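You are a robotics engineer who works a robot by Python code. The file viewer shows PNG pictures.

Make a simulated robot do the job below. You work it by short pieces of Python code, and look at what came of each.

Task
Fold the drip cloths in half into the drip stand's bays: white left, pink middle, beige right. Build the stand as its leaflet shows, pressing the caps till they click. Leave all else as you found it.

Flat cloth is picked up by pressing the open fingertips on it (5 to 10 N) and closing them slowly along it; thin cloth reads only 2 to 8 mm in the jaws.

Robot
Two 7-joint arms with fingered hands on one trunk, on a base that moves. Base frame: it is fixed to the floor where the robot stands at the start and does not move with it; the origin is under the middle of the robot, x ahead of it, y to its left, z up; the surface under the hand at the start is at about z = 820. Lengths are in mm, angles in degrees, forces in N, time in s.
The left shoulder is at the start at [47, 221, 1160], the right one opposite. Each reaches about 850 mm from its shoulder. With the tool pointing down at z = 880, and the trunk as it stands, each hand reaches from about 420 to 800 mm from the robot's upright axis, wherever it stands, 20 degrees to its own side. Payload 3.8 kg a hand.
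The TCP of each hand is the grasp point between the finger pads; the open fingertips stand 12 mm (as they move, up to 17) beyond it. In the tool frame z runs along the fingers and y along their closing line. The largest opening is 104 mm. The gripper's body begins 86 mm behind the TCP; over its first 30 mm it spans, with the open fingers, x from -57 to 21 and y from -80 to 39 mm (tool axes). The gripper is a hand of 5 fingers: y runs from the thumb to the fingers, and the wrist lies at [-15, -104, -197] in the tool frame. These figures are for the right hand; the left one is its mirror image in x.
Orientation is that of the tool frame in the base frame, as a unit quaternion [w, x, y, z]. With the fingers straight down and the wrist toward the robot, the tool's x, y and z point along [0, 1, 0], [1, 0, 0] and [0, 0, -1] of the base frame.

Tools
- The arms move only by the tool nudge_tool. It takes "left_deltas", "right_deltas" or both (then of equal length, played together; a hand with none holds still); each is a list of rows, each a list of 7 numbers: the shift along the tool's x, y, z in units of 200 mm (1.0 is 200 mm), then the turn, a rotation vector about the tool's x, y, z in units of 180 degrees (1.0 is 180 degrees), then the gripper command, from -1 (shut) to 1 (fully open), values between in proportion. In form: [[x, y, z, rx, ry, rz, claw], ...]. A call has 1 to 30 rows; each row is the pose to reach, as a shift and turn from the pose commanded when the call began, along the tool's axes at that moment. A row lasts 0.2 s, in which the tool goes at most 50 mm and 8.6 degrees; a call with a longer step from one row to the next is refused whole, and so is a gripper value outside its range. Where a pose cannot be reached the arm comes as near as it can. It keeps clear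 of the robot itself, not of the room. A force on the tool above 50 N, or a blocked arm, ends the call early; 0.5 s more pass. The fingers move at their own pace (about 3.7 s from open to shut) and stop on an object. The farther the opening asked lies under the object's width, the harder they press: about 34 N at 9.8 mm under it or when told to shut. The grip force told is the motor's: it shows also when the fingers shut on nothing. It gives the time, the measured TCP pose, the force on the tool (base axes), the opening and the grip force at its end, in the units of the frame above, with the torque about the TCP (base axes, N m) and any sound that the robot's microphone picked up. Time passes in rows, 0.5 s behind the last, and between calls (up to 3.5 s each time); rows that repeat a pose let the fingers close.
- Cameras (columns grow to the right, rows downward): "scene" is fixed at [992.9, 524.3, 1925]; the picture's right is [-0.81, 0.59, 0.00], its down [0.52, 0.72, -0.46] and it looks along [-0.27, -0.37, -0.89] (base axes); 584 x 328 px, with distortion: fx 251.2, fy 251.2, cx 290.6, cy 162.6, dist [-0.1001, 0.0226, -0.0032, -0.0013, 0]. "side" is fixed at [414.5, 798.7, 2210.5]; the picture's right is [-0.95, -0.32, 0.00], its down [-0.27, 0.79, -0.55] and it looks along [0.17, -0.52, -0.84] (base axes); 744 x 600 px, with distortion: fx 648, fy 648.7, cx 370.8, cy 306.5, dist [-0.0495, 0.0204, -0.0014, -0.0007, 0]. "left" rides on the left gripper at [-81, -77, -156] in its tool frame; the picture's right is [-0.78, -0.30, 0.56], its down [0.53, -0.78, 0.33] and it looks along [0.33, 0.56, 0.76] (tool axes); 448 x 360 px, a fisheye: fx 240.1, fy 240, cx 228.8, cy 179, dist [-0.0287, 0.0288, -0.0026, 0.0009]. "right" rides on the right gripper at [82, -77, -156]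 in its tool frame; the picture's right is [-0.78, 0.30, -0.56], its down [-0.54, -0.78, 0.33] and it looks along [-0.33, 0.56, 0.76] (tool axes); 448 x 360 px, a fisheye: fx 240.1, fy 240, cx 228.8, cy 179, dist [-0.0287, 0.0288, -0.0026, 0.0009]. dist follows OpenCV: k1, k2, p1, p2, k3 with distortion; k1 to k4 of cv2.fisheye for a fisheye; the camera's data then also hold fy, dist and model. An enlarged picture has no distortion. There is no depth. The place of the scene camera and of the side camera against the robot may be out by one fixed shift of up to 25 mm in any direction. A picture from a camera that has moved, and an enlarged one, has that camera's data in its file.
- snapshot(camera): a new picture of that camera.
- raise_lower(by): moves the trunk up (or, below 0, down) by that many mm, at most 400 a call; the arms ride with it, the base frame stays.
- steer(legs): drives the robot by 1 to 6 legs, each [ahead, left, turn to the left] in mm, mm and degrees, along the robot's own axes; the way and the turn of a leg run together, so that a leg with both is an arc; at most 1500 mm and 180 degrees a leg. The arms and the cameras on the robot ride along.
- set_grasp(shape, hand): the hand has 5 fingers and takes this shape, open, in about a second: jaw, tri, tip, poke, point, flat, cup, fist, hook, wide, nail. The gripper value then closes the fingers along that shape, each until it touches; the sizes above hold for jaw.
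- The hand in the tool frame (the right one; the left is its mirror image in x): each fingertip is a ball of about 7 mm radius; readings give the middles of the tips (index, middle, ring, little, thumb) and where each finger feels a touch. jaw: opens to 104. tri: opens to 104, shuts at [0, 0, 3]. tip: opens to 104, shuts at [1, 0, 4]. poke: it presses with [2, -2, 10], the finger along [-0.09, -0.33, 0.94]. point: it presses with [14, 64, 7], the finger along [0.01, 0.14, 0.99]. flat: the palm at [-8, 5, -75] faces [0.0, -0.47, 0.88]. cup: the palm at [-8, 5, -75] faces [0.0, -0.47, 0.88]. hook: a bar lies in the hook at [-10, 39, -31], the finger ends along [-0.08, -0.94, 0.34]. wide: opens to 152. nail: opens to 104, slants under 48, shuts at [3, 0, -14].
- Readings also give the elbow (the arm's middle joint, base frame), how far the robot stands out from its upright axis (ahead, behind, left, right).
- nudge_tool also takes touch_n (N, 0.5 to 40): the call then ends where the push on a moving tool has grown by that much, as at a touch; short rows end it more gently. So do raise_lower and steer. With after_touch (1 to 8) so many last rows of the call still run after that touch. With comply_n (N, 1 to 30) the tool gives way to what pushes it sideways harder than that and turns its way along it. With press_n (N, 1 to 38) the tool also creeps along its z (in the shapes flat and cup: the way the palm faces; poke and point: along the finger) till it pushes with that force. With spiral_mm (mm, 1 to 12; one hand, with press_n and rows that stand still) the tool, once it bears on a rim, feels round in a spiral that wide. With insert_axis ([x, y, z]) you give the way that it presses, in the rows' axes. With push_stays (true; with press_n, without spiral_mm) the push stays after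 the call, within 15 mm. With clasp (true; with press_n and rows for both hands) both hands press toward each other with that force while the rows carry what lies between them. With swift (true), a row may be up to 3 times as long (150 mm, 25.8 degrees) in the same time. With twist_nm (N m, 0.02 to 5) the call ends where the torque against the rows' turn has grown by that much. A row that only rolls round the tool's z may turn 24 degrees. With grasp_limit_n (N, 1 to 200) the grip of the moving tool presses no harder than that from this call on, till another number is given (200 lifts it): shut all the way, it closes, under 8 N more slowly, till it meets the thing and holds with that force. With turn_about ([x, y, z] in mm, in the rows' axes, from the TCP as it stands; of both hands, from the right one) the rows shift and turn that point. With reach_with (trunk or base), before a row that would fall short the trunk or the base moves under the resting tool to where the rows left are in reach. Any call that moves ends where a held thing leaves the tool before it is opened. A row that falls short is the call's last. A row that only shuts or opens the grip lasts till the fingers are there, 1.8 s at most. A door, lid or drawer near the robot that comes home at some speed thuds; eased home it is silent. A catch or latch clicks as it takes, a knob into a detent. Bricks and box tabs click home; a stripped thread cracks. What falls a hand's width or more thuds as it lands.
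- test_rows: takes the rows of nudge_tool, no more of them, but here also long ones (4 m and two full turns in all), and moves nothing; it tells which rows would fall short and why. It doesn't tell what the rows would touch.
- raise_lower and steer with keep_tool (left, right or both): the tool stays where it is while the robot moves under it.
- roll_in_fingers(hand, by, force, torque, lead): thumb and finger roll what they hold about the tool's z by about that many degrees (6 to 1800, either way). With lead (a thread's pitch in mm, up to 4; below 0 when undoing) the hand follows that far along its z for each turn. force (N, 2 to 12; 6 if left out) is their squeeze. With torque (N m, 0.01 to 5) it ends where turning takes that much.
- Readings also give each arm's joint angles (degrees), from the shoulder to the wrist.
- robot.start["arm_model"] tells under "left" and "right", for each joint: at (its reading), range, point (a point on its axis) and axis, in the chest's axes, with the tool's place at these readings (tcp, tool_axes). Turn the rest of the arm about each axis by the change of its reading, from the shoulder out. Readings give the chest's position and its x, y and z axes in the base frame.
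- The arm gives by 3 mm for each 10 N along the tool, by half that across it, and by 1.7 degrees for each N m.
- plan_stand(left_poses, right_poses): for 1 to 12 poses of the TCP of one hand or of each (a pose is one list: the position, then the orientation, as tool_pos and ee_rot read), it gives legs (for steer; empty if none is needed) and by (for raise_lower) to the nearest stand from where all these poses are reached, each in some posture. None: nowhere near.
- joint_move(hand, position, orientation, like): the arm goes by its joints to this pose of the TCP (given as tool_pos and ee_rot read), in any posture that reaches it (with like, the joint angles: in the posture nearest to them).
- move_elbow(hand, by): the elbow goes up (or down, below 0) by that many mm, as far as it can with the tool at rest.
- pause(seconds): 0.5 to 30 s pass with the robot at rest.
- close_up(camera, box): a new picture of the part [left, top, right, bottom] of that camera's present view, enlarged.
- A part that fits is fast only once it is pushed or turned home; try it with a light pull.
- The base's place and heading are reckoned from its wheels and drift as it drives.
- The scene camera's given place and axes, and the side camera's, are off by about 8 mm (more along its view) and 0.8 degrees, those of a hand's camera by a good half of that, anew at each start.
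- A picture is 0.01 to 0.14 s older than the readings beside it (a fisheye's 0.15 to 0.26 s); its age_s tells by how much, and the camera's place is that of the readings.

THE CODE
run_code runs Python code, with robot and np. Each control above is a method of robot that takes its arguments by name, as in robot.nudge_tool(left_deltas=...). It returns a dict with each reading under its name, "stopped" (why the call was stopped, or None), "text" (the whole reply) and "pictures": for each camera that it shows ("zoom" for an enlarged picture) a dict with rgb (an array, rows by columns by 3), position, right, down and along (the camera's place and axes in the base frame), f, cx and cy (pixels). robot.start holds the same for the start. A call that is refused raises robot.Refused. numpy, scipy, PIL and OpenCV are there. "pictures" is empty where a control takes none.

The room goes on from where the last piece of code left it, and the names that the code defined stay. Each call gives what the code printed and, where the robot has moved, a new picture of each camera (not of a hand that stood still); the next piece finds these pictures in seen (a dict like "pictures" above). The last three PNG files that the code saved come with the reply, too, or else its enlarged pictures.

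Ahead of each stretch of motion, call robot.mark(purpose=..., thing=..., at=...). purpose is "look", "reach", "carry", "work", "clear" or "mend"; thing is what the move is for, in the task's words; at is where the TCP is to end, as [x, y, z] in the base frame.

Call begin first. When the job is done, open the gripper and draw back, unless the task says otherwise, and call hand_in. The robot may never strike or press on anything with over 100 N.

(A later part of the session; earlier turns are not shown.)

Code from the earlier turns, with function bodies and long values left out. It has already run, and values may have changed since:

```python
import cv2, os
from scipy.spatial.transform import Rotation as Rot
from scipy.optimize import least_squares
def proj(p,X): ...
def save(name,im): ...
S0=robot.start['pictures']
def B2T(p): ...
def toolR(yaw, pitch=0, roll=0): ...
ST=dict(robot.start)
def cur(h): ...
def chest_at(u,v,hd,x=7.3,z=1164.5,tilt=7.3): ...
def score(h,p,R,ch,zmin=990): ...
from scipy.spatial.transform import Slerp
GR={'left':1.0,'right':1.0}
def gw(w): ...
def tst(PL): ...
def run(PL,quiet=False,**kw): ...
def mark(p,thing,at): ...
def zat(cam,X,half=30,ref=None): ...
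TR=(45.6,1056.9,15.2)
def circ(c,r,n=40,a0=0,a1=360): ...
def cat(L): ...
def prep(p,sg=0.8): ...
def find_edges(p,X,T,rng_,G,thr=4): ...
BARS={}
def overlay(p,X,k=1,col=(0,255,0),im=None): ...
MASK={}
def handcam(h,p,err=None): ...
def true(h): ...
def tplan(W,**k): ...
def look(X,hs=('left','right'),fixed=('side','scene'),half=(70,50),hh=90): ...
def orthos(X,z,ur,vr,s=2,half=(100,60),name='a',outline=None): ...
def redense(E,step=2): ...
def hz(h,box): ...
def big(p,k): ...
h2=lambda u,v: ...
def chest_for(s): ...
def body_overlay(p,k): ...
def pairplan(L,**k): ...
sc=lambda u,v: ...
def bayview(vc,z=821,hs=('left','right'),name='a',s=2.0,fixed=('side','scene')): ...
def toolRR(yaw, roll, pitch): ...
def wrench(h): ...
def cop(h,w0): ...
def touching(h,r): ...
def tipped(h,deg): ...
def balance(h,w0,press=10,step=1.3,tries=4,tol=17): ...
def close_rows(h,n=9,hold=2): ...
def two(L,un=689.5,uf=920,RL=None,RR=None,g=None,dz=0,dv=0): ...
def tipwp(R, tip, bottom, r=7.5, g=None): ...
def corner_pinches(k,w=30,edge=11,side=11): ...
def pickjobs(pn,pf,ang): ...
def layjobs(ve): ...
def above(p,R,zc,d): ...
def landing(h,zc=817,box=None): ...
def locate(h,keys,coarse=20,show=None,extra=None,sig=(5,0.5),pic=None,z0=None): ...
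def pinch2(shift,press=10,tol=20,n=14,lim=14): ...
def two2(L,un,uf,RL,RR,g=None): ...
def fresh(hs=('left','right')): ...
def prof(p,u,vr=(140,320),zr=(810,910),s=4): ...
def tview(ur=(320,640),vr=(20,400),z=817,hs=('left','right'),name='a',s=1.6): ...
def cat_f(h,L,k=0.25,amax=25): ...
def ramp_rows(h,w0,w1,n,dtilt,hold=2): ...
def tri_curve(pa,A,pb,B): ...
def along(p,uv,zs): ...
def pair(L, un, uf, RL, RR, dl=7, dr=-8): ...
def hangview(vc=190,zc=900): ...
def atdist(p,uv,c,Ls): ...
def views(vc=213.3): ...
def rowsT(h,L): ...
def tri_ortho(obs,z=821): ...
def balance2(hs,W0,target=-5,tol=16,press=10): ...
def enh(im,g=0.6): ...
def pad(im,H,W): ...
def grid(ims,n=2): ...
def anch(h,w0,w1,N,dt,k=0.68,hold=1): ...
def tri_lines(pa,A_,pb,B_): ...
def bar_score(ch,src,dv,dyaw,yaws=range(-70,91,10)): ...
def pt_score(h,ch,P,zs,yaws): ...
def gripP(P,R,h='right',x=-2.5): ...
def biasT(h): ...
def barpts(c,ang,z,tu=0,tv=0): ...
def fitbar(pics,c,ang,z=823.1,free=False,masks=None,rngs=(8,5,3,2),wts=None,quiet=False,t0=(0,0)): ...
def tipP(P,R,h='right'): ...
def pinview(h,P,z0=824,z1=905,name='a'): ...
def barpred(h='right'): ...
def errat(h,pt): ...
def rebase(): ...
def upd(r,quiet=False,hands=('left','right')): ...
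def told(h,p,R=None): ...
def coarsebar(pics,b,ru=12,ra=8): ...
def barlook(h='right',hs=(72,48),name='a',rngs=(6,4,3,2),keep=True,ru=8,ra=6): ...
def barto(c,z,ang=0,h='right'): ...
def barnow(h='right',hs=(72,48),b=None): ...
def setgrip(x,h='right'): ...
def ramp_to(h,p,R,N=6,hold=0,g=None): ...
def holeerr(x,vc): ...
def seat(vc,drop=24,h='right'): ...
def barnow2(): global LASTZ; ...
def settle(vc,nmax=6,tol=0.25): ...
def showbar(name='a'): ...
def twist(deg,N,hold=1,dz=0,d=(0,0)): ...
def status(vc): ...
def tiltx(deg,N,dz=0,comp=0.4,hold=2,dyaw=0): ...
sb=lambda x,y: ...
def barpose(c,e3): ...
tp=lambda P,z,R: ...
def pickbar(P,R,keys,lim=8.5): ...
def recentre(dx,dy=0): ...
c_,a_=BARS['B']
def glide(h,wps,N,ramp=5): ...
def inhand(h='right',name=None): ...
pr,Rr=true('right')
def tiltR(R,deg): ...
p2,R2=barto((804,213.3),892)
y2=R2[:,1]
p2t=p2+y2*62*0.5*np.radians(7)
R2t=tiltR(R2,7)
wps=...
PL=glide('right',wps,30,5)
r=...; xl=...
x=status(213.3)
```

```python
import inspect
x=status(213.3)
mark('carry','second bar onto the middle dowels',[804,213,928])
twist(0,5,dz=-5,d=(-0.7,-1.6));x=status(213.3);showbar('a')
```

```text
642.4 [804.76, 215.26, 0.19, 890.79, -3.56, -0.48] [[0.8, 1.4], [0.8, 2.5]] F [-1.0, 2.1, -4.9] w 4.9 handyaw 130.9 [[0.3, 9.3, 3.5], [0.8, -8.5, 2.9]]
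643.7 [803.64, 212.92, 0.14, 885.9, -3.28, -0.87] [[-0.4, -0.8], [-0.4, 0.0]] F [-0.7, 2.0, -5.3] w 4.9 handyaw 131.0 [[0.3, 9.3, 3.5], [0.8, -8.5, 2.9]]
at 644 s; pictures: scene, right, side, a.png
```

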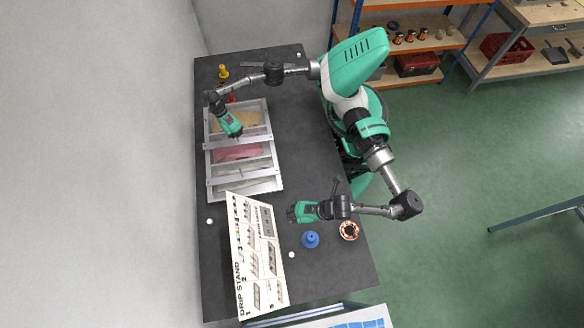

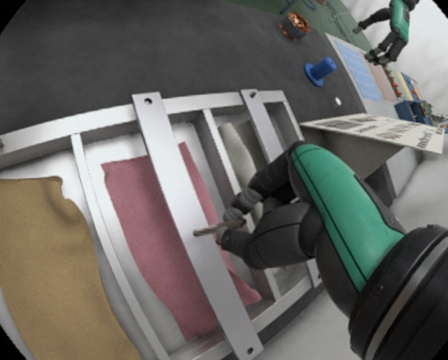

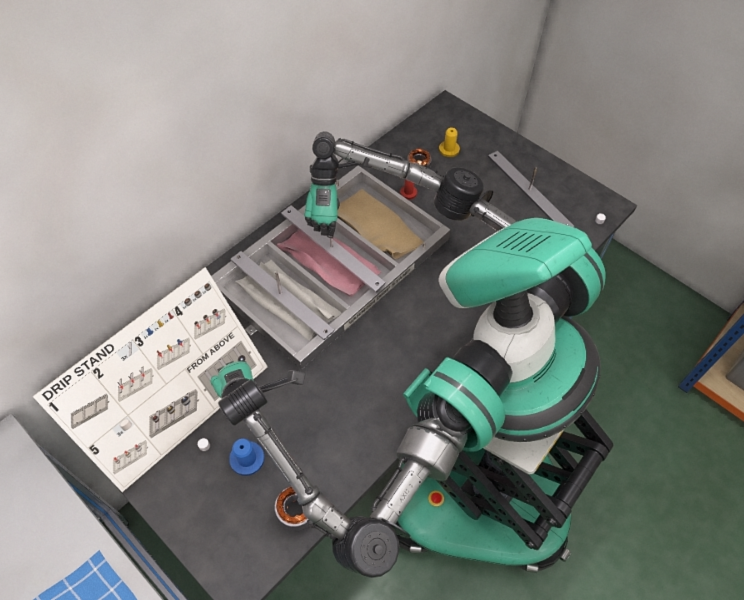

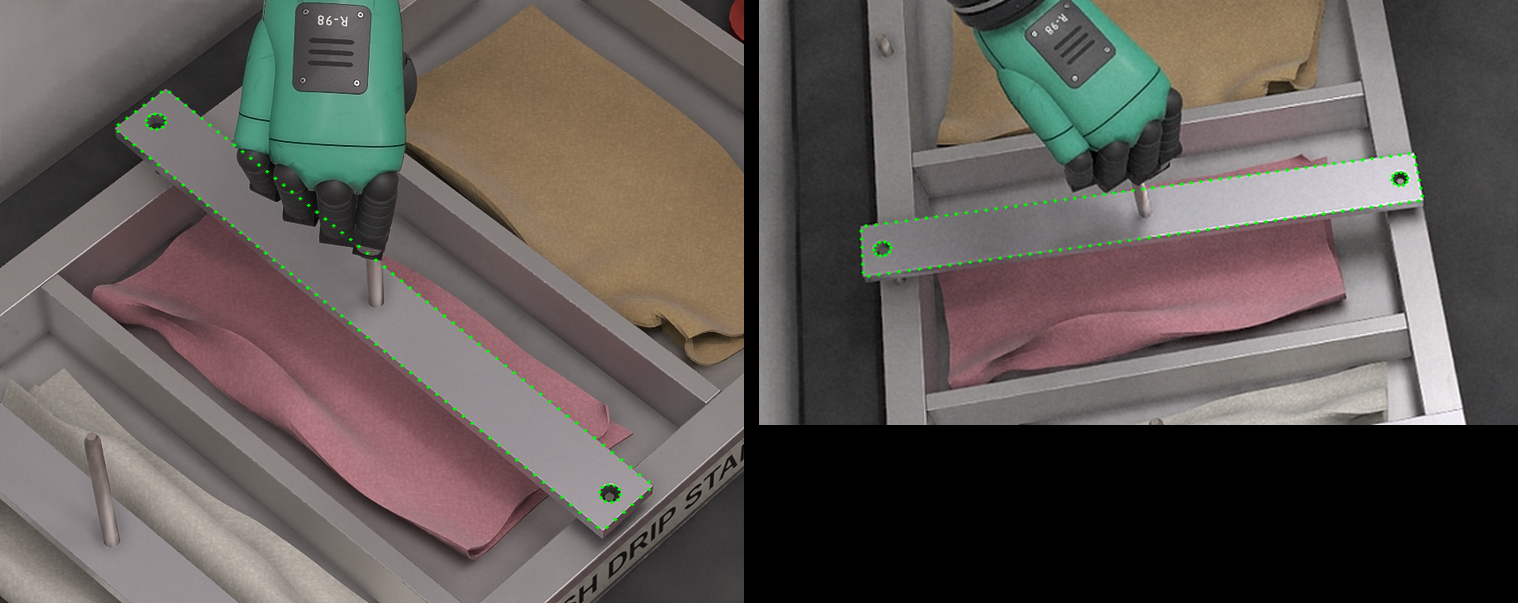

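```python
tiltx(-3.5,5,dz=-8,comp=0.5,hold=1);x=status(213.3);showbar('a')
```

```text
645.0 [804.06, 212.33, -0.1, 877.22, -1.88, 0.53] [[0.1, -0.7], [0.1, -1.3]] F [-0.8, 1.8, -4.9] w 4.9 handyaw 131.1 [[0.3, 9.3, 3.5], [0.8, -8.5, 2.9]]
at 645 s; pictures: scene, right, side, a.png
```

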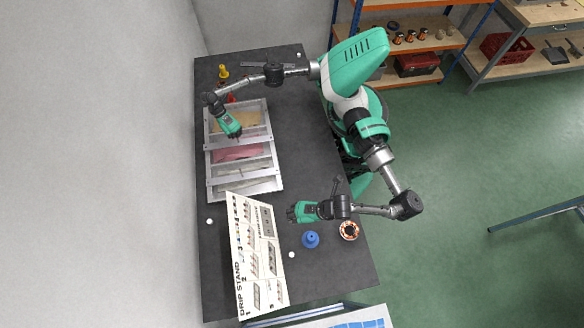

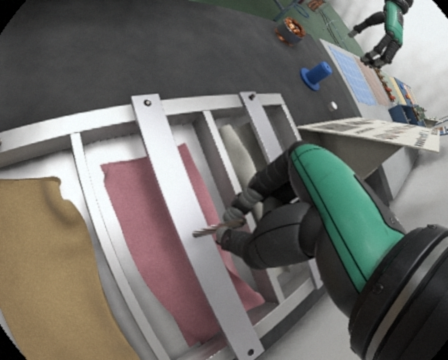

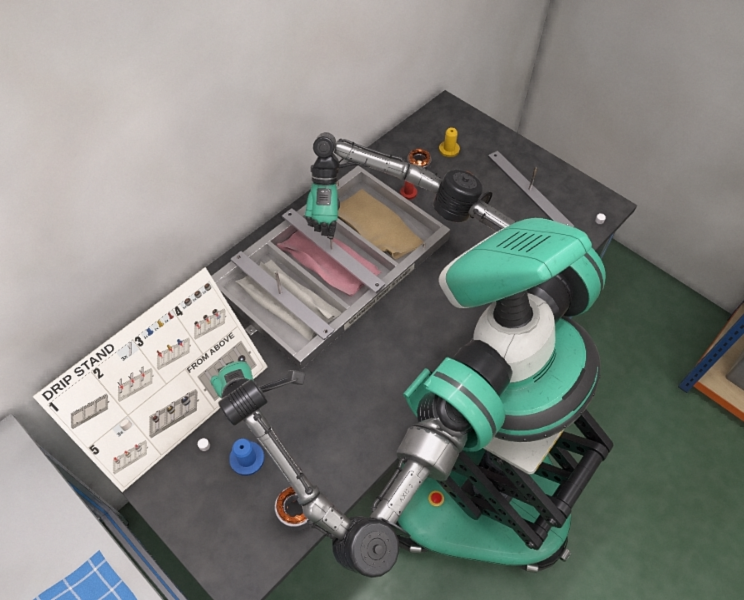

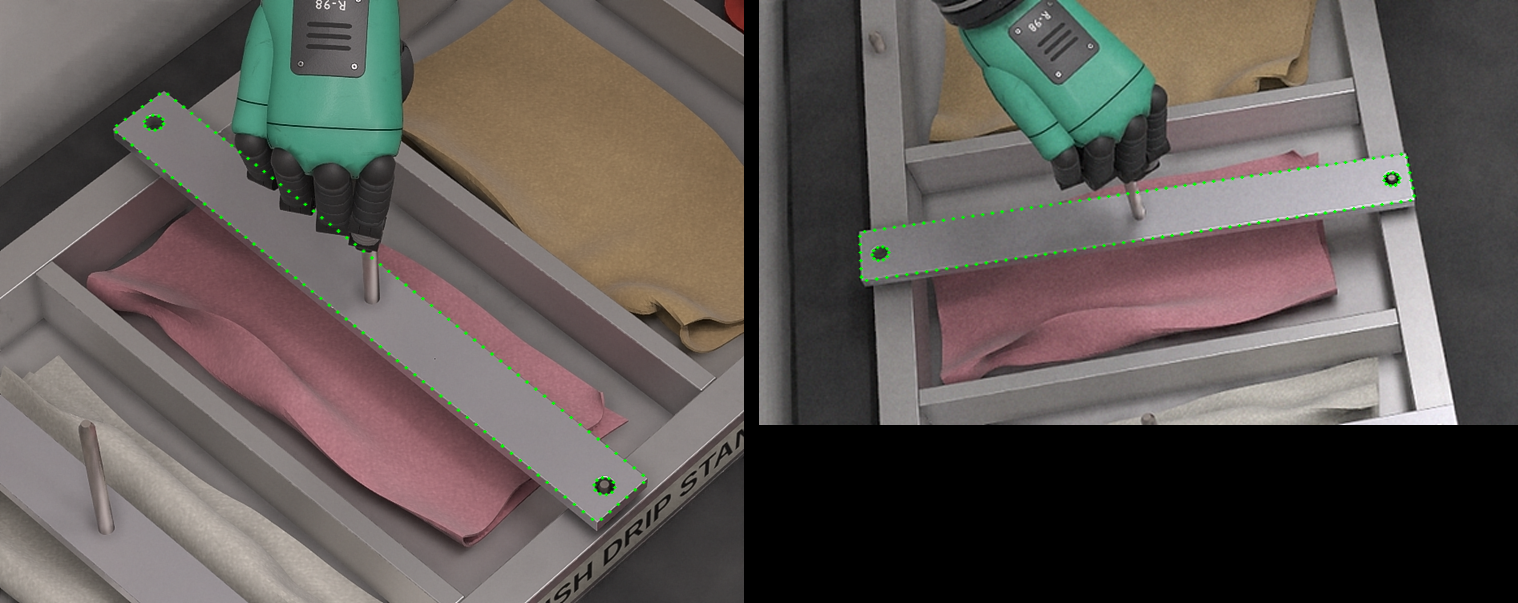

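```python
p0,R0=cur('right');ax=R0[:,0];y=R0[:,1].copy();y[2]=0;y/=np.linalg.norm(y)
N=6;deg=-3.5
L=[(p0+(np.array([0,0.7,-13.5])+y*72*0.5*np.radians(deg))*k/N,Rot.from_rotvec(ax*np.radians(deg)*k/N).as_matrix()@R0,-1.) for k in range(1,N+1)]
run({'right':L+[L[-1]]},quiet=True,touch_n=4);x=status(213.3);showbar('a')
```

```text
647.0 [803.18, 213.03, 0.15, 864.76, -0.24, 1.44] [[-0.8, -0.7], [-0.8, 0.1]] F [-0.3, 0.5, -1.7] w 4.9 handyaw 131.1 [[0.3, 9.3, 3.5], [0.8, -8.5, 2.9]]
at 647 s; pictures: scene, right, side, a.png
```

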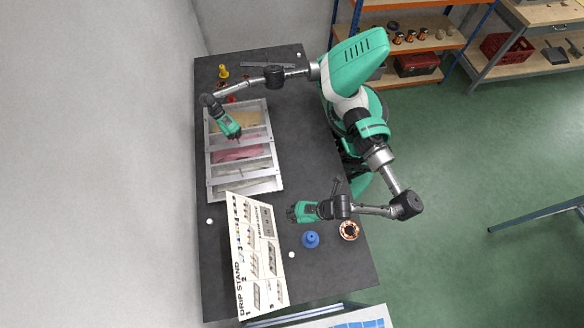

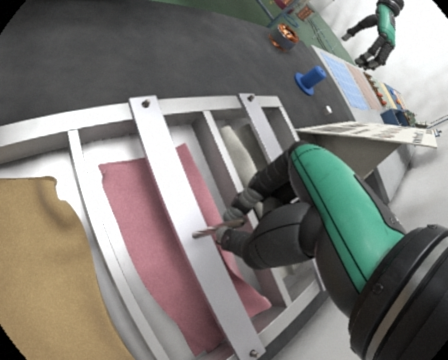

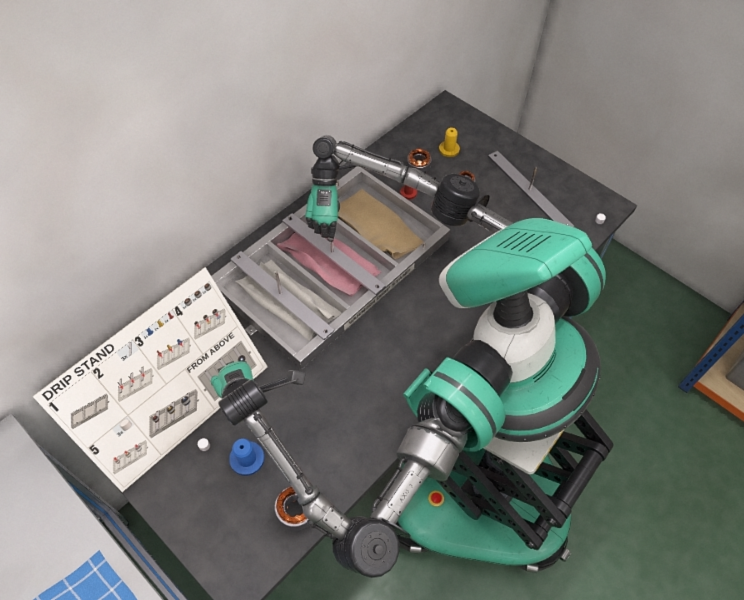

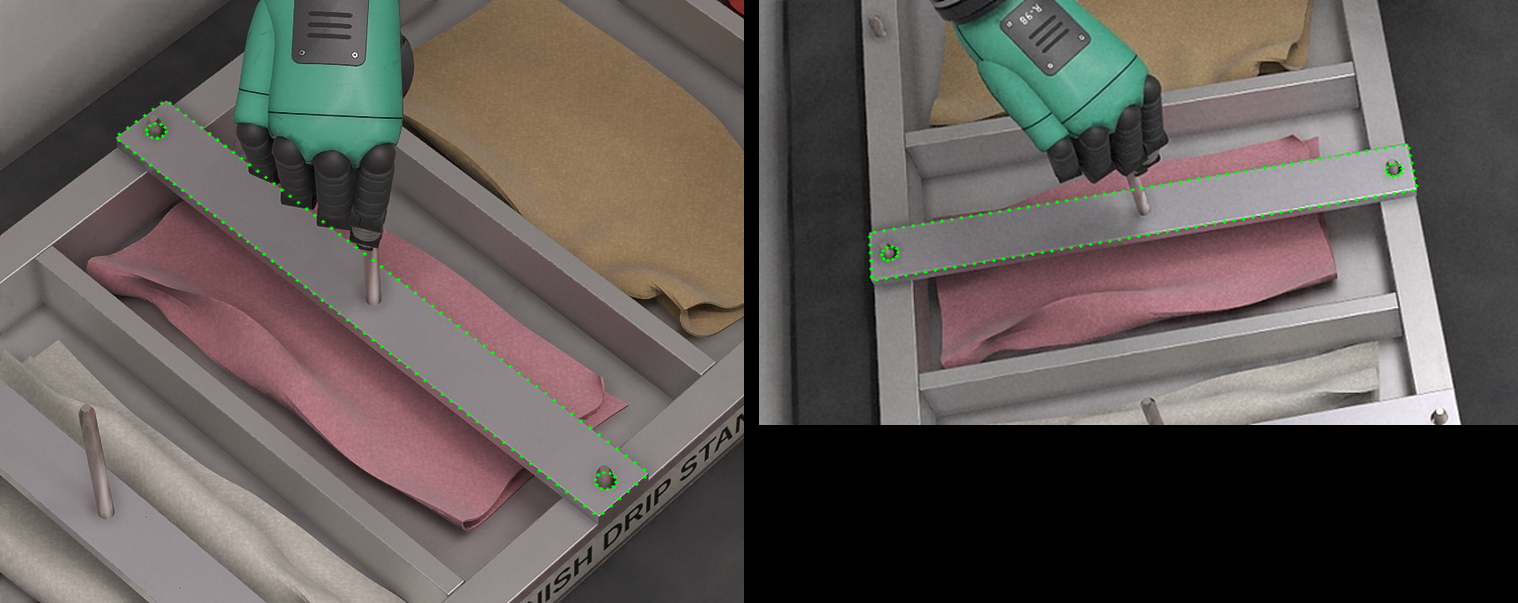

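```python
print(BARS['C'])
Xc=np.array([576.4,-361.3,823.1]);za=zat('side',Xc,72,S0['side']);zb=zat('scene',Xc,48,S0['scene'])
x=fitbar([za,zb],Xc[:2],-14.56);X=barpts(x[:2],*x[2:])[0];save('a',grid([overlay(za,X),overlay(zb,X,1.3)]))
print(ST['right_joints'] if 'right_joints' in ST else [k for k in ST])
```

```text
(array([ 576.4, -361.3,  823.1]), np.float64(-14.56490116677632))
bar [576.59, -361.52, -14.57, 823.1, -0.0, -0.0] n [128, 139] med 0.14
['stopped', 'text', 'time', 'left_tool_pos', 'left_ee_rot', 'left_ft_force', 'left_wrist_torque', 'left_grip_width', 'left_gripper_force', 'left_shape', 'left_fingertips', 'left_joint angles', 'left_elbow', 'right_tool_pos', 'right_ee_rot', 'right_ft_force', 'right_wrist_torque', 'right_grip_width', 'right_gripper_force', 'right_shape', 'right_fingertips', 'right_joint angles', 'right_elbow', 'trunk travel left (down, up)', 'robot x, y, heading', 'stands out', 'chest position', 'chest axes', 'pictures', 'arm_model', "left joints allow a turn about the tool's z of", "right joints allow a turn about the tool's z of", 'left_mean force', 'right_mean force', 'right_touch', 'stopped in row 10 (right hand)', 'stopped in row 3 (left hand)', 'left_touch', 'stopped in row 5 (right hand)', 'stopped in row 5 (left hand)', 'right_still pressing with', 'stopped in row 9 (left hand)', 'stopped in row 8 (left hand)', 'stopped in row 3 (right hand)', 'stopped in row 15 (right hand)', 'stopped in row 4 (right hand)']
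at 647 s; pictures: a.png
```

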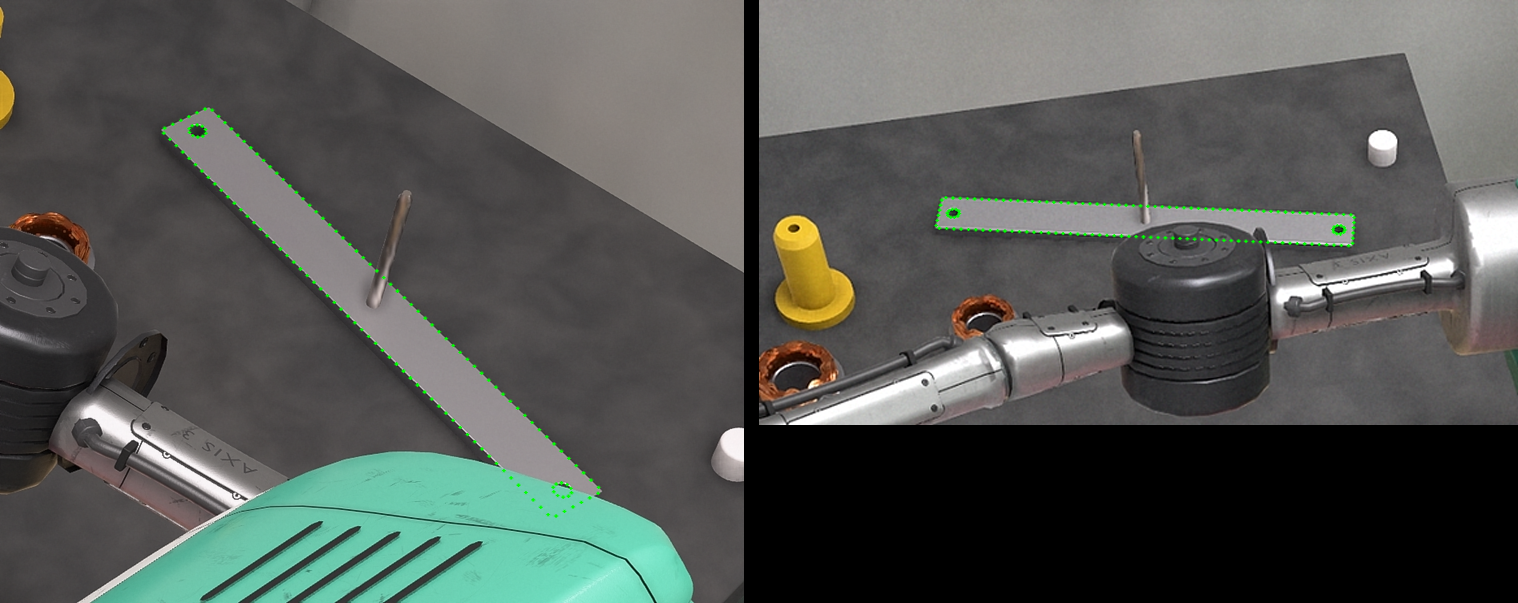

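```python
PC=np.array([576.5,-361.4]);RC=toolR(-10)
p,R=true('right');print(p,ST['right_joint angles'],B2T(ST['right_elbow']))
W=[(p+[0,0,45],R,gw(27)),(np.array([790,150,995]),toolR(105),gw(27)),(np.array([700,-90,995]),toolR(45),gw(27)),(np.array([600,-310,960]),toolR(0),gw(27)),(tp(PC,935,RC),RC,gw(27))]
PL=tplan({'right':W});tst(PL)
ch=chest_at(203.7,207.2,5.4,*TR)
for P_,z in ((PC,886),((804,33),927),((700,-100),960)):
  for yaw in (-40,-25,-10,5,20,35,50,75,100):
    print(P_,yaw,score('right',np.r_[P_,z],toolR(yaw),ch,900))
```

```text
[804.5 214.8 929.7] [107.1, 3.6, -70.9, 29.3, 112.1, -106.6, -92.9] [ 593.6   31.1 1075. ]
test 22 rows: every row is in reach
[ 576.5 -361.4] -40 21.589252921827892
[ 576.5 -361.4] -25 25.30463085490112
[ 576.5 -361.4] -10 30.52139616829112
[ 576.5 -361.4] 5 25.350537570202107
[ 576.5 -361.4] 20 25.075049855808246
[ 576.5 -361.4] 35 20.36154963846502
[ 576.5 -361.4] 50 19.37470070416009
[ 576.5 -361.4] 75 17.444878555996468
[ 576.5 -361.4] 100 12.882729021148862
(804, 33) -40 21.32272018926662
(804, 33) -25 31.426982634951116
(804, 33) -10 32.219973907075314
(804, 33) 5 32.9990543092905
(804, 33) 20 35.30701911518776
(804, 33) 35 39.54771267353976
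(804, 33) 50 45.42152794618295
(804, 33) 75 40.581591020745805
(804, 33) 100 32.59066401160737
(700, -100) -40 7.571486005113002
(700, -100) -25 14.113827008786757
(700, -100) -10 14.678836161330821
(700, -100) 5 17.127010164016554
(700, -100) 20 21.188084189169388
(700, -100) 35 26.477799249492477
(700, -100) 50 32.58351375359348
(700, -100) 75 26.33891047432718
(700, -100) 100 21.480503792213938
at 647 s; pictures: scene, side
```

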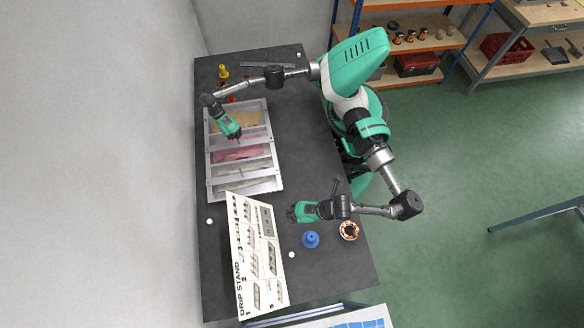

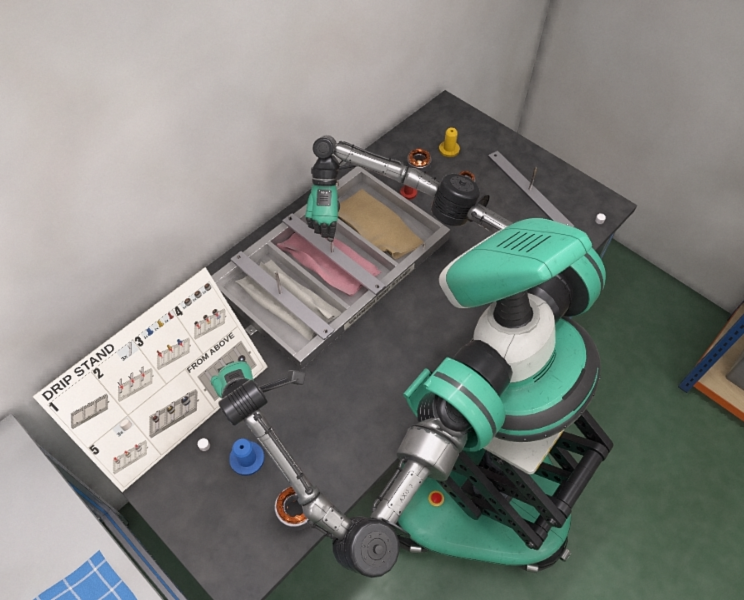

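```python
RC=toolR(20)
p,R=true('right');p0,R0=cur('right')
mark('clear','second bar',p+[0,0,45])
r=run({'right':[(p0,R0,gw(15)),(p0,R0,gw(27)),(p0+[0,0,3],R0,gw(27))]},quiet=True);print(ST['right_grip_width'],ST['right_touch'])
W=[(p+[0,0,48],R,gw(27)),(np.array([790,150,995]),toolR(110),gw(27)),(np.array([700,-90,995]),toolR(62),gw(27)),(np.array([600,-310,962]),toolR(28),gw(27)),(tp(PC,937,RC),RC,gw(27))]
PL=tplan({'right':W},hold=1)
if ST['right_grip_width']>18 and tst(PL):
    mark('reach','third bar',np.r_[PC,886]);run(PL)
    locate('right',['C','table','tray'],12,show='a')
    Xc=np.array([804,213.3,864.6]);za=zat('side',Xc,72,S0['side']);zb=zat('scene',Xc,48,S0['scene'])
    x=fitbar([za,zb],Xc[:2],0,864.6,free=True);X=barpts(x[:2],*x[2:])[0];save('b',grid([overlay(za,X),overlay(zb,X,1.3)]));BARS['Bs']=x
```

```text
26.8 [[1.7, 5.2, 3.9], None, None, None, [1.1, -3.0, 3.3]]
test 21 rows: every row is in reach
t 654.0 stopped None base [203.7 207.2] 5.4
  right [ 589.6 -347.8  939.2] yaw 21.2 z [0.001, 0.004, -1.0] F [ 5.5 -1.4  1.7] w 26.8 gf 0.1 q [102, 122, -75, 99, 117, -72, -39] el [ 199. -279. 1068.]
right err [-16.8 -18.3  -2.2] [0.23, -0.12, -1.34] pts 223 / 270 med px 0.12 true [ 572.8 -366.1  937. ]
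bar [803.12, 213.13, 0.15, 864.74, -0.24, 1.05] n [139, 143] med 0.16
at 654 s; pictures: scene, right, side, a.png, b.png
```

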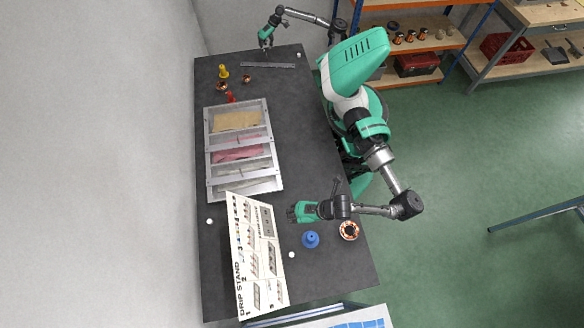

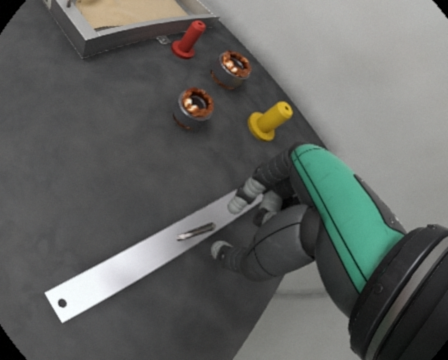

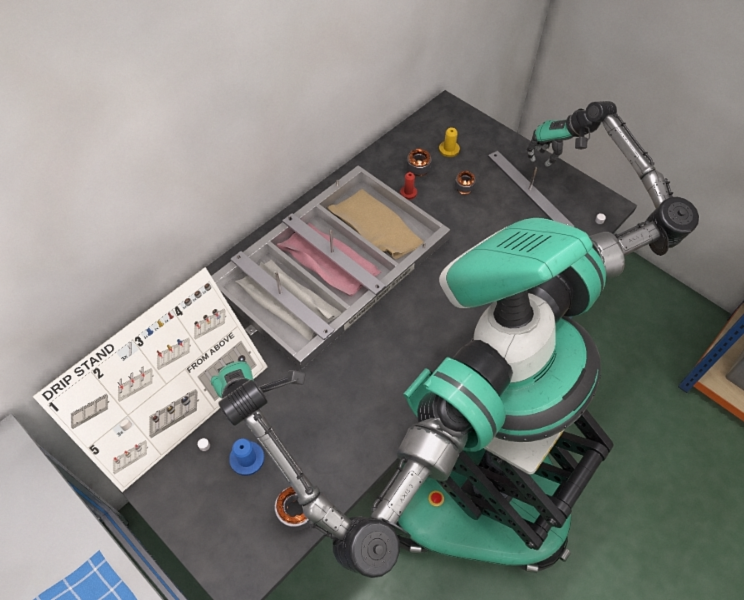

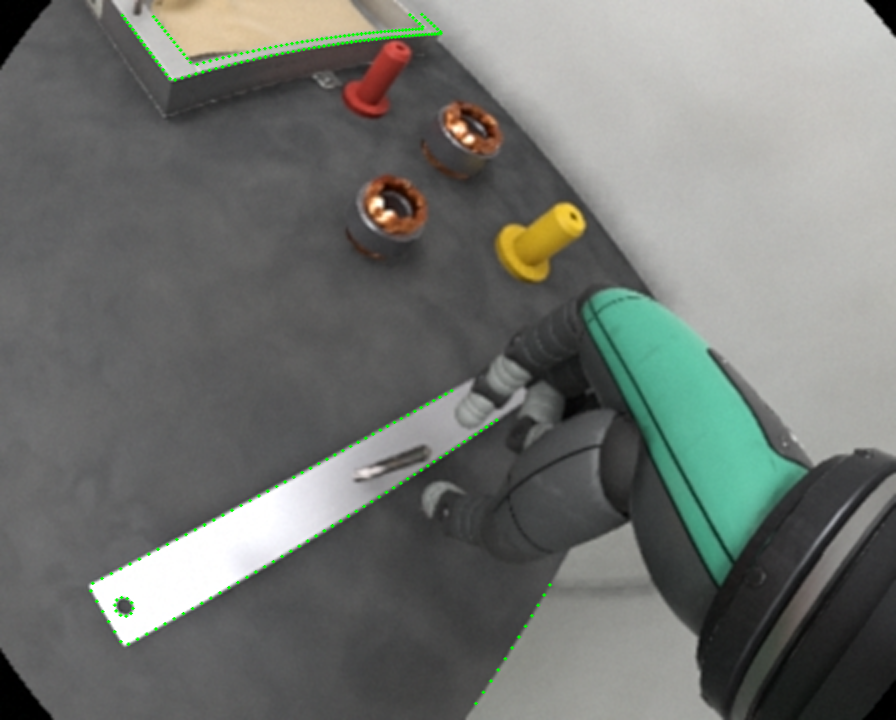

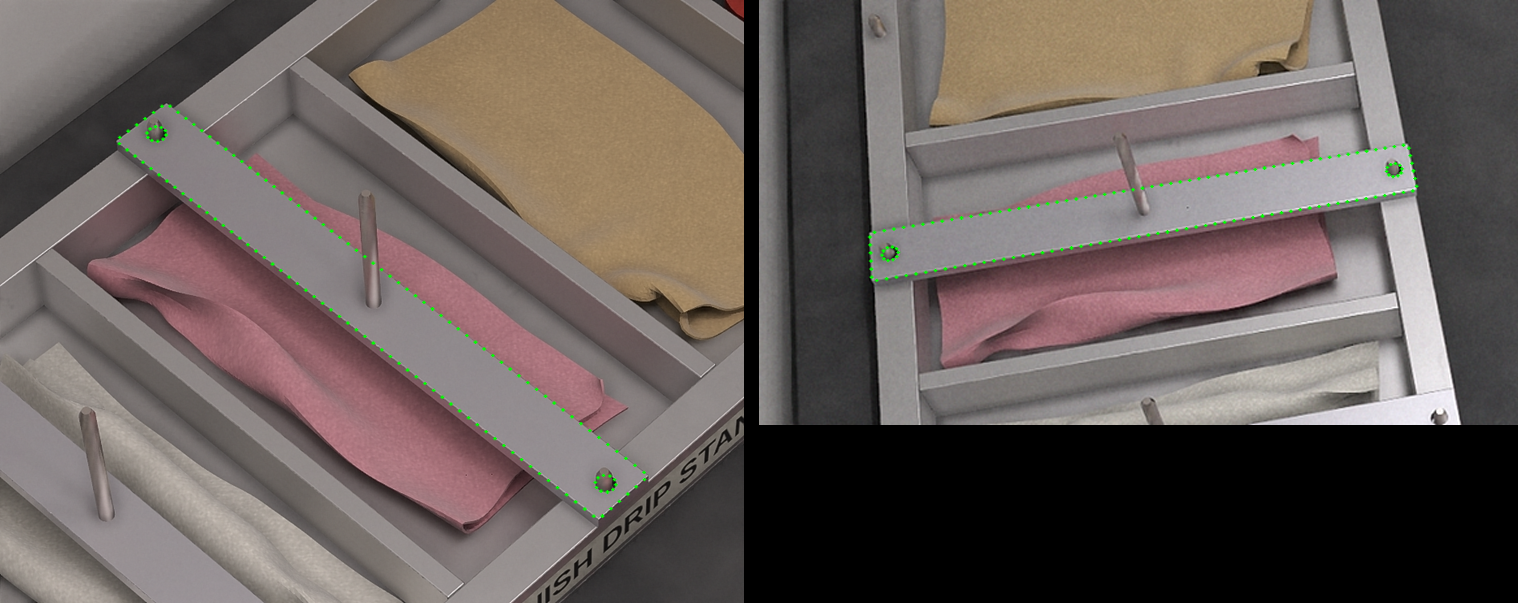

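```python
ims=[];PZ={}
for k,c in dict(red=(824,-116),yellow=(851.2,-330.3),small=(717.8,-234.3),medium=(864.4,-202.9)).items():
    X=np.array([c[0],c[1],850.]);za=zat('side',X,30,S0['side']);zb=zat('scene',X,22,S0['scene']);zc=zat('right',X,40,None) if False else None
    PZ[k]=(za,zb);ims+=[cv2.resize(za['rgb'],(372,300)),cv2.resize(zb['rgb'],(534,300))]
save('a',grid(ims,4))
```

```text
at 654 s; pictures: none, as the robot has not moved
```

```python
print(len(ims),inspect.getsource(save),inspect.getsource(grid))
save('b',grid(ims,4))
```

```text
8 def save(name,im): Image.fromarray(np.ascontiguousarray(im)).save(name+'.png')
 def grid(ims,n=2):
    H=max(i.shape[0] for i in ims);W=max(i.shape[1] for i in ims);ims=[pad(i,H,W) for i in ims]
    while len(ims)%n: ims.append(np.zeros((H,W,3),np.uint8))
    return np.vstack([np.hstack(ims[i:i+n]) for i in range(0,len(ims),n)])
at 654 s; pictures: none, as the robot has not moved
```

```python
save('a',np.vstack([np.hstack(ims[0:2]+ims[2:3]),np.hstack(ims[4:6]+ims[6:7])]))
```

```text
at 654 s; pictures: a.png
```

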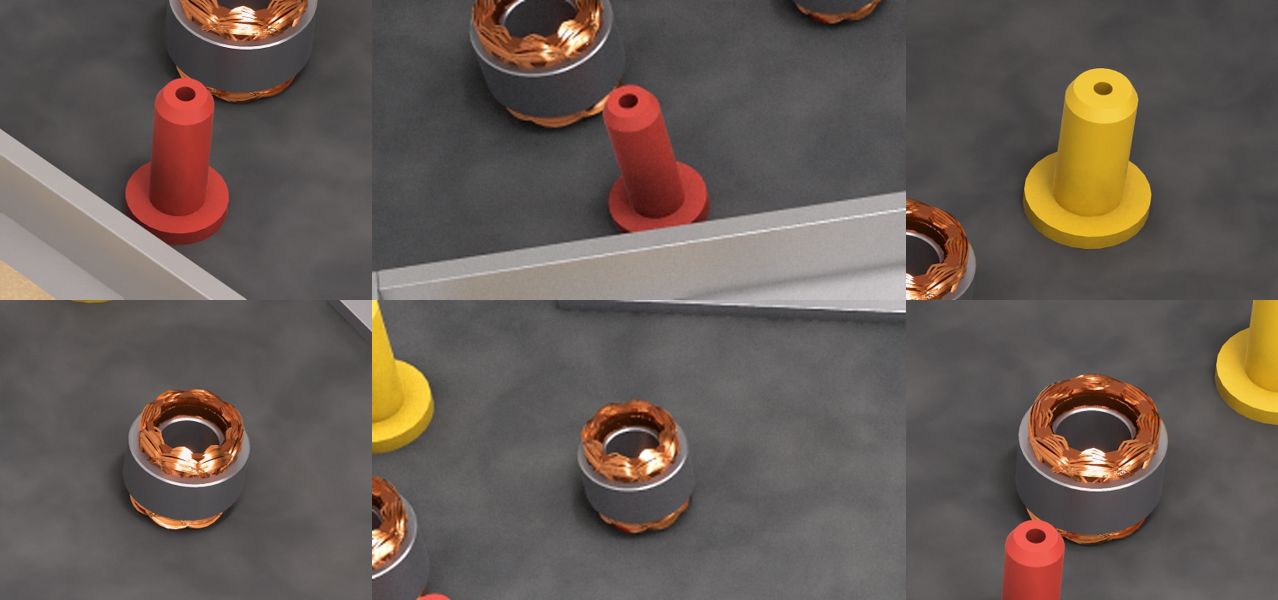

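```python
SP={'red':dict(rs=13.5,rf=24),'yellow':dict(rs=17.5,rf=31),'blue':dict(rs=21.5,rf=38)}
STA={'small':dict(ro=28,ri=14.5,z0=9,z1=38),'medium':dict(ro=35,ri=19,z0=10,z1=41),'large':dict(ro=42,ri=23,z0=11,z1=45)}
def roundpts(kind,cam,x):
    # x=[u,v,zbottom,tilt_u(about v),tilt_v(about u)]; returns visible edges for camera position cam
    R=Rot.from_euler('YX',x[3:5],degrees=True).as_matrix();c=R.T@(np.asarray(cam)-x[:3]);az=np.degrees(np.arctan2(c[1],c[0]));d=np.hypot(c[0],c[1]);L=[]
    def sil(r,z0,z1):
        for s in(-1,1):
            a=np.radians(az)+s*np.arccos(min(r/d,.99));q=[r*np.cos(a),r*np.sin(a)];t=np.linspace(z0+2,z1-2,12);L.append((np.c_[np.full(12,q[0]),np.full(12,q[1]),t],np.tile([0,0,1.],(12,1))))
    if kind in SP:
        g=SP[kind];L.append(circ((0,0,8),g['rf'],30,az-125,az+125));L.append(circ((0,0,0),g['rf'],18,az-70,az+70));sil(g['rs'],22,64);L.append(circ((0,0,74),4.5,14))
    else:
        g=STA[kind];L.append(circ((0,0,g['z1']),g['ro'],30,az-110,az+110));sil(g['ro'],g['z0'],g['z1'])
    X,T=cat(L);return X@R.T+x[:3],T@R.T
def fitround(kind,pics,x0,free=(),rngs=(9,6,4,2),masks=None,quiet=False,wts=None):
    x=np.array(list(x0)+[0]*(5-len(x0)),float);xi=x.copy();pw=np.array([0,0]+[0.15 if 'z' in free else 100]+[0.15 if 't' in free else 100]*2)
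    for rg in rngs:
        O=[]
        for i,p in enumerate(pics):
            X,T=roundpts(kind,p['position'],x);f,nn,ok,b=find_edges(p,X,T,rg,prep(p,1.0),3.0)
            if masks and masks[i] is not None: ok&=masks[i](X,proj(p,X))
            O.append((p,f,nn,ok,1 if wts is None else wts[i]))
        ff=lambda y:np.concatenate([((proj(p,roundpts(kind,p['position'],y)[0][ok])-f[ok])*nn[ok]).sum(1)*w for p,f,nn,ok,w in O])
        wr=np.ones(len(ff(x)))
        for _ in range(3):
            x=least_squares(lambda y:np.r_[ff(y)*wr,(y-xi)*pw],x,method='lm').x;wr=1/np.sqrt(1+(ff(x)/0.8)**2)
    if not quiet: print(kind,x.round(2).tolist(),'n',[int(o[3].sum()) for o in O],'med',np.median(np.abs(ff(x))).round(2))
    return x
def showround(kind,pics,x,H=300):
    o=[]
    for p in pics:
        k=H/p['rgb'].shape[0];o.append(overlay(p,roundpts(kind,p['position'],x)[0],k))
    return o
POS={};rows=[]
for k,c in dict(red=(824,-116),yellow=(851.2,-330.3),small=(717.8,-234.3),medium=(864.4,-202.9)).items():
    POS[k]=fitround(k,PZ[k],[*c,815],rngs=(20,12,6,3));fitround(k,PZ[k],POS[k],free=('z',));rows.append(np.hstack([i[:300] for i in showround(k,PZ[k],POS[k])]))
save('a',np.vstack([np.hstack(rows[:2]),np.hstack(rows[2:])]))
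```

```text
red [823.01, -112.63, 815.0, -0.0, 0.0] n [79, 74] med 0.3
red [823.23, -112.97, 814.54, -0.0, 0.0] n [79, 73] med 0.28
yellow [851.17, -330.44, 815.0, 0.0, 0.0] n [84, 86] med 0.2
yellow [851.07, -330.25, 815.22, 0.0, 0.0] n [84, 86] med 0.19
small [717.91, -236.24, 815.0, -0.0, -0.0] n [42, 43] med 1.08
small [719.43, -238.83, 811.81, -0.0, -0.0] n [41, 44] med 0.12
medium [865.36, -204.24, 815.0, -0.0, 0.0] n [41, 46] med 0.17
medium [865.48, -204.42, 814.77, -0.0, 0.0] n [41, 46] med 0.17
at 654 s; pictures: a.png
```

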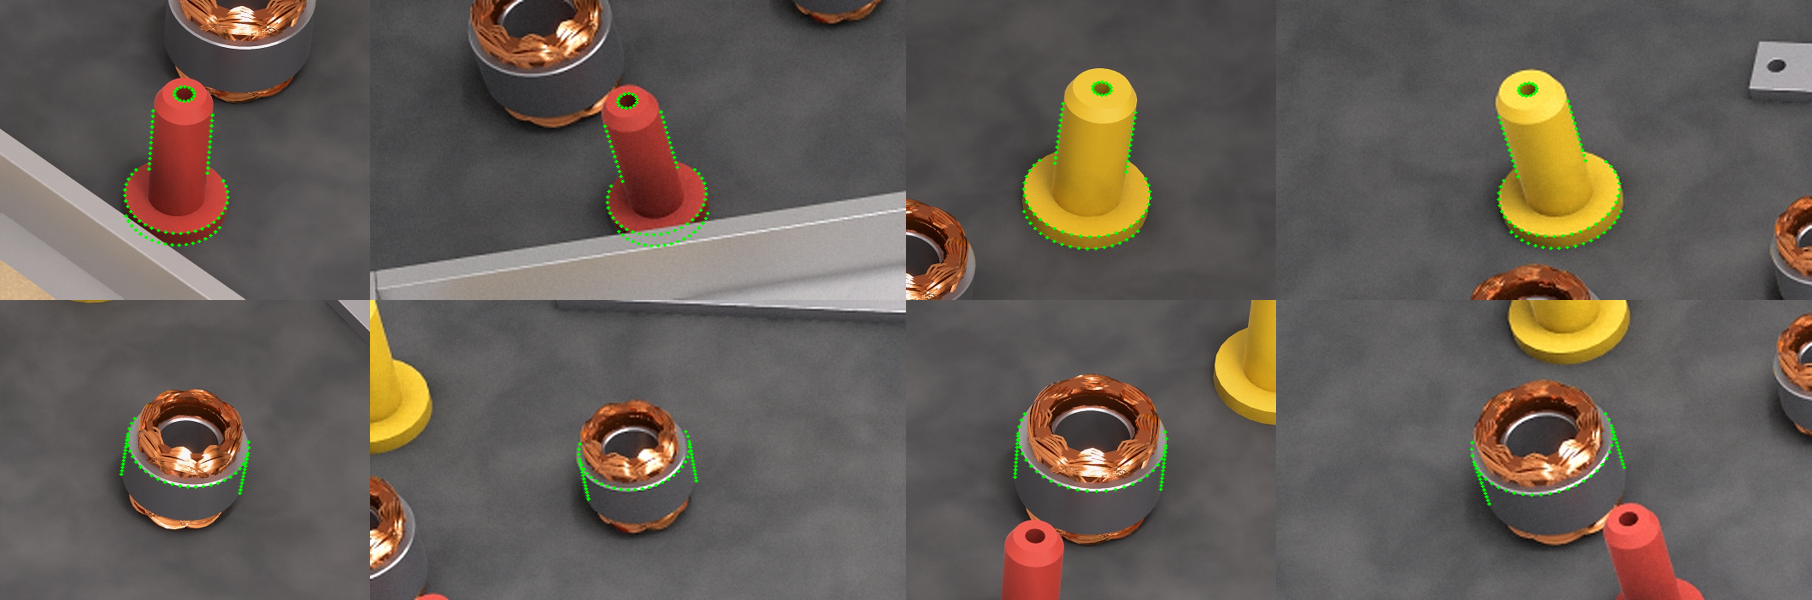

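```python
STA['small'].update(z0=8,z1=34.8);POS['small']=np.array([719.43,-238.83,815,0,0])
ok=pickbar(PC,RC,['C','table','tray']);print(ok,ST['right_touch'],ST['right_grip_width'],true('right')[0]);pinview('right',PC)
```

```text
right err [-16.  -18.3   0.4] [0.28, -0.1, -1.29] pts 128 / 130 med px 0.08 true [ 578.3 -361.3  888.9]
pin in tool [ 0.5 -1.8  5.9]
t 658.9 stopped None base [203.7 207.2] 5.4
  right [ 593.1 -343.9  888.2] yaw 21.2 z [-0.0, -0.006, -1.0] F [ 5.  -1.9  1.6] w 9.9 gf 9.2 q [101, 123, -83, 102, 116, -64, -42] el [ 195. -278. 1065.]
  >> right_touch: [[1.6, 4.2, 2.8], -, -, -, [0.0, -4.5, 2.0]]
[[2.5, 9.5, 2.5], [0.2, -8.9, 2.5]]
True [[1.6, 4.2, 2.8], None, None, None, [0.0, -4.5, 2.0]] 9.9 [ 577.1 -362.2  888.6]
at 659 s; pictures: scene, right, side, a.png
```

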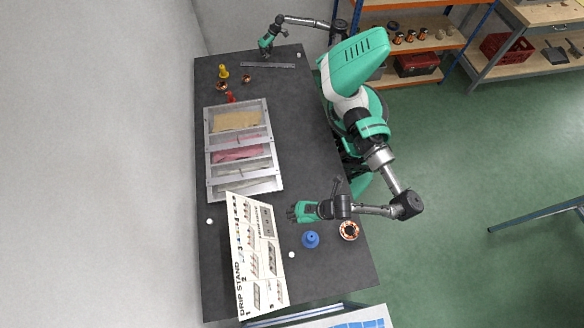

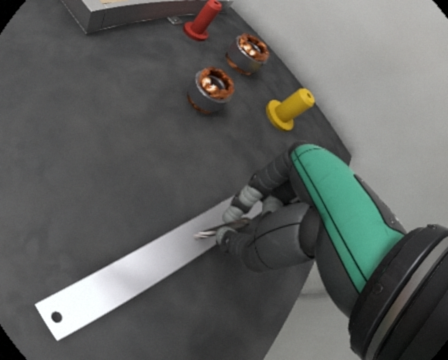

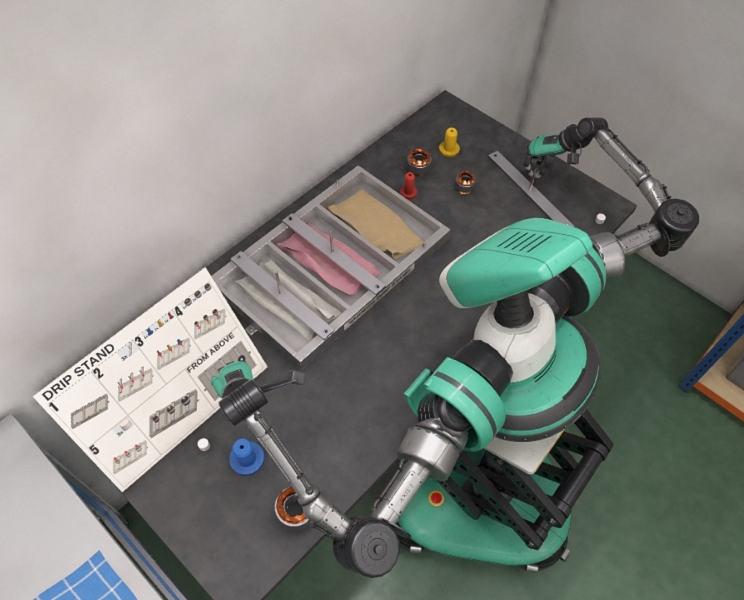

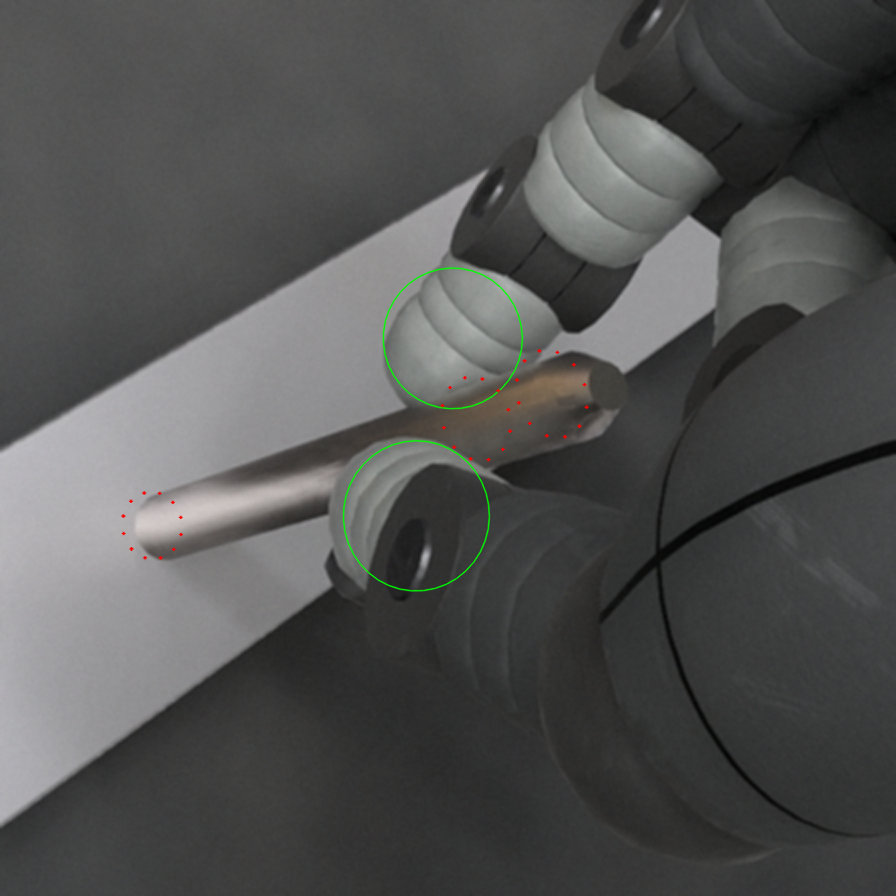

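```python
setgrip([576.6,-361.5,-14.57,823.1,0,0]);p,R=true('right');w0=wrench('right')
mark('carry','third bar to the right dowels',[804,33,930])
r=run(glide('right',[(p+[0,0,35],R,-1.)],7,3),quiet=True);print((wrench('right')-w0).round(2));x=inhand('right','a')
```

```text
[ 0.7  0.4 -3.  -0.  -0.  -0. ]
660.6 pred [576.7, -362.5, -14.6, 857.9, 0.1, 0.1] fit [576.4, -362.1, -6.4, 857.8, 0.5, -0.9] w 9.7 [[-0.7, 4.2, 2.9], None, None, None, [-1.2, -3.0, 1.5]] [[2.5, 9.5, 2.5], [-0.3, -8.6, 1.3]]
at 661 s; pictures: scene, right, side, a.png
```

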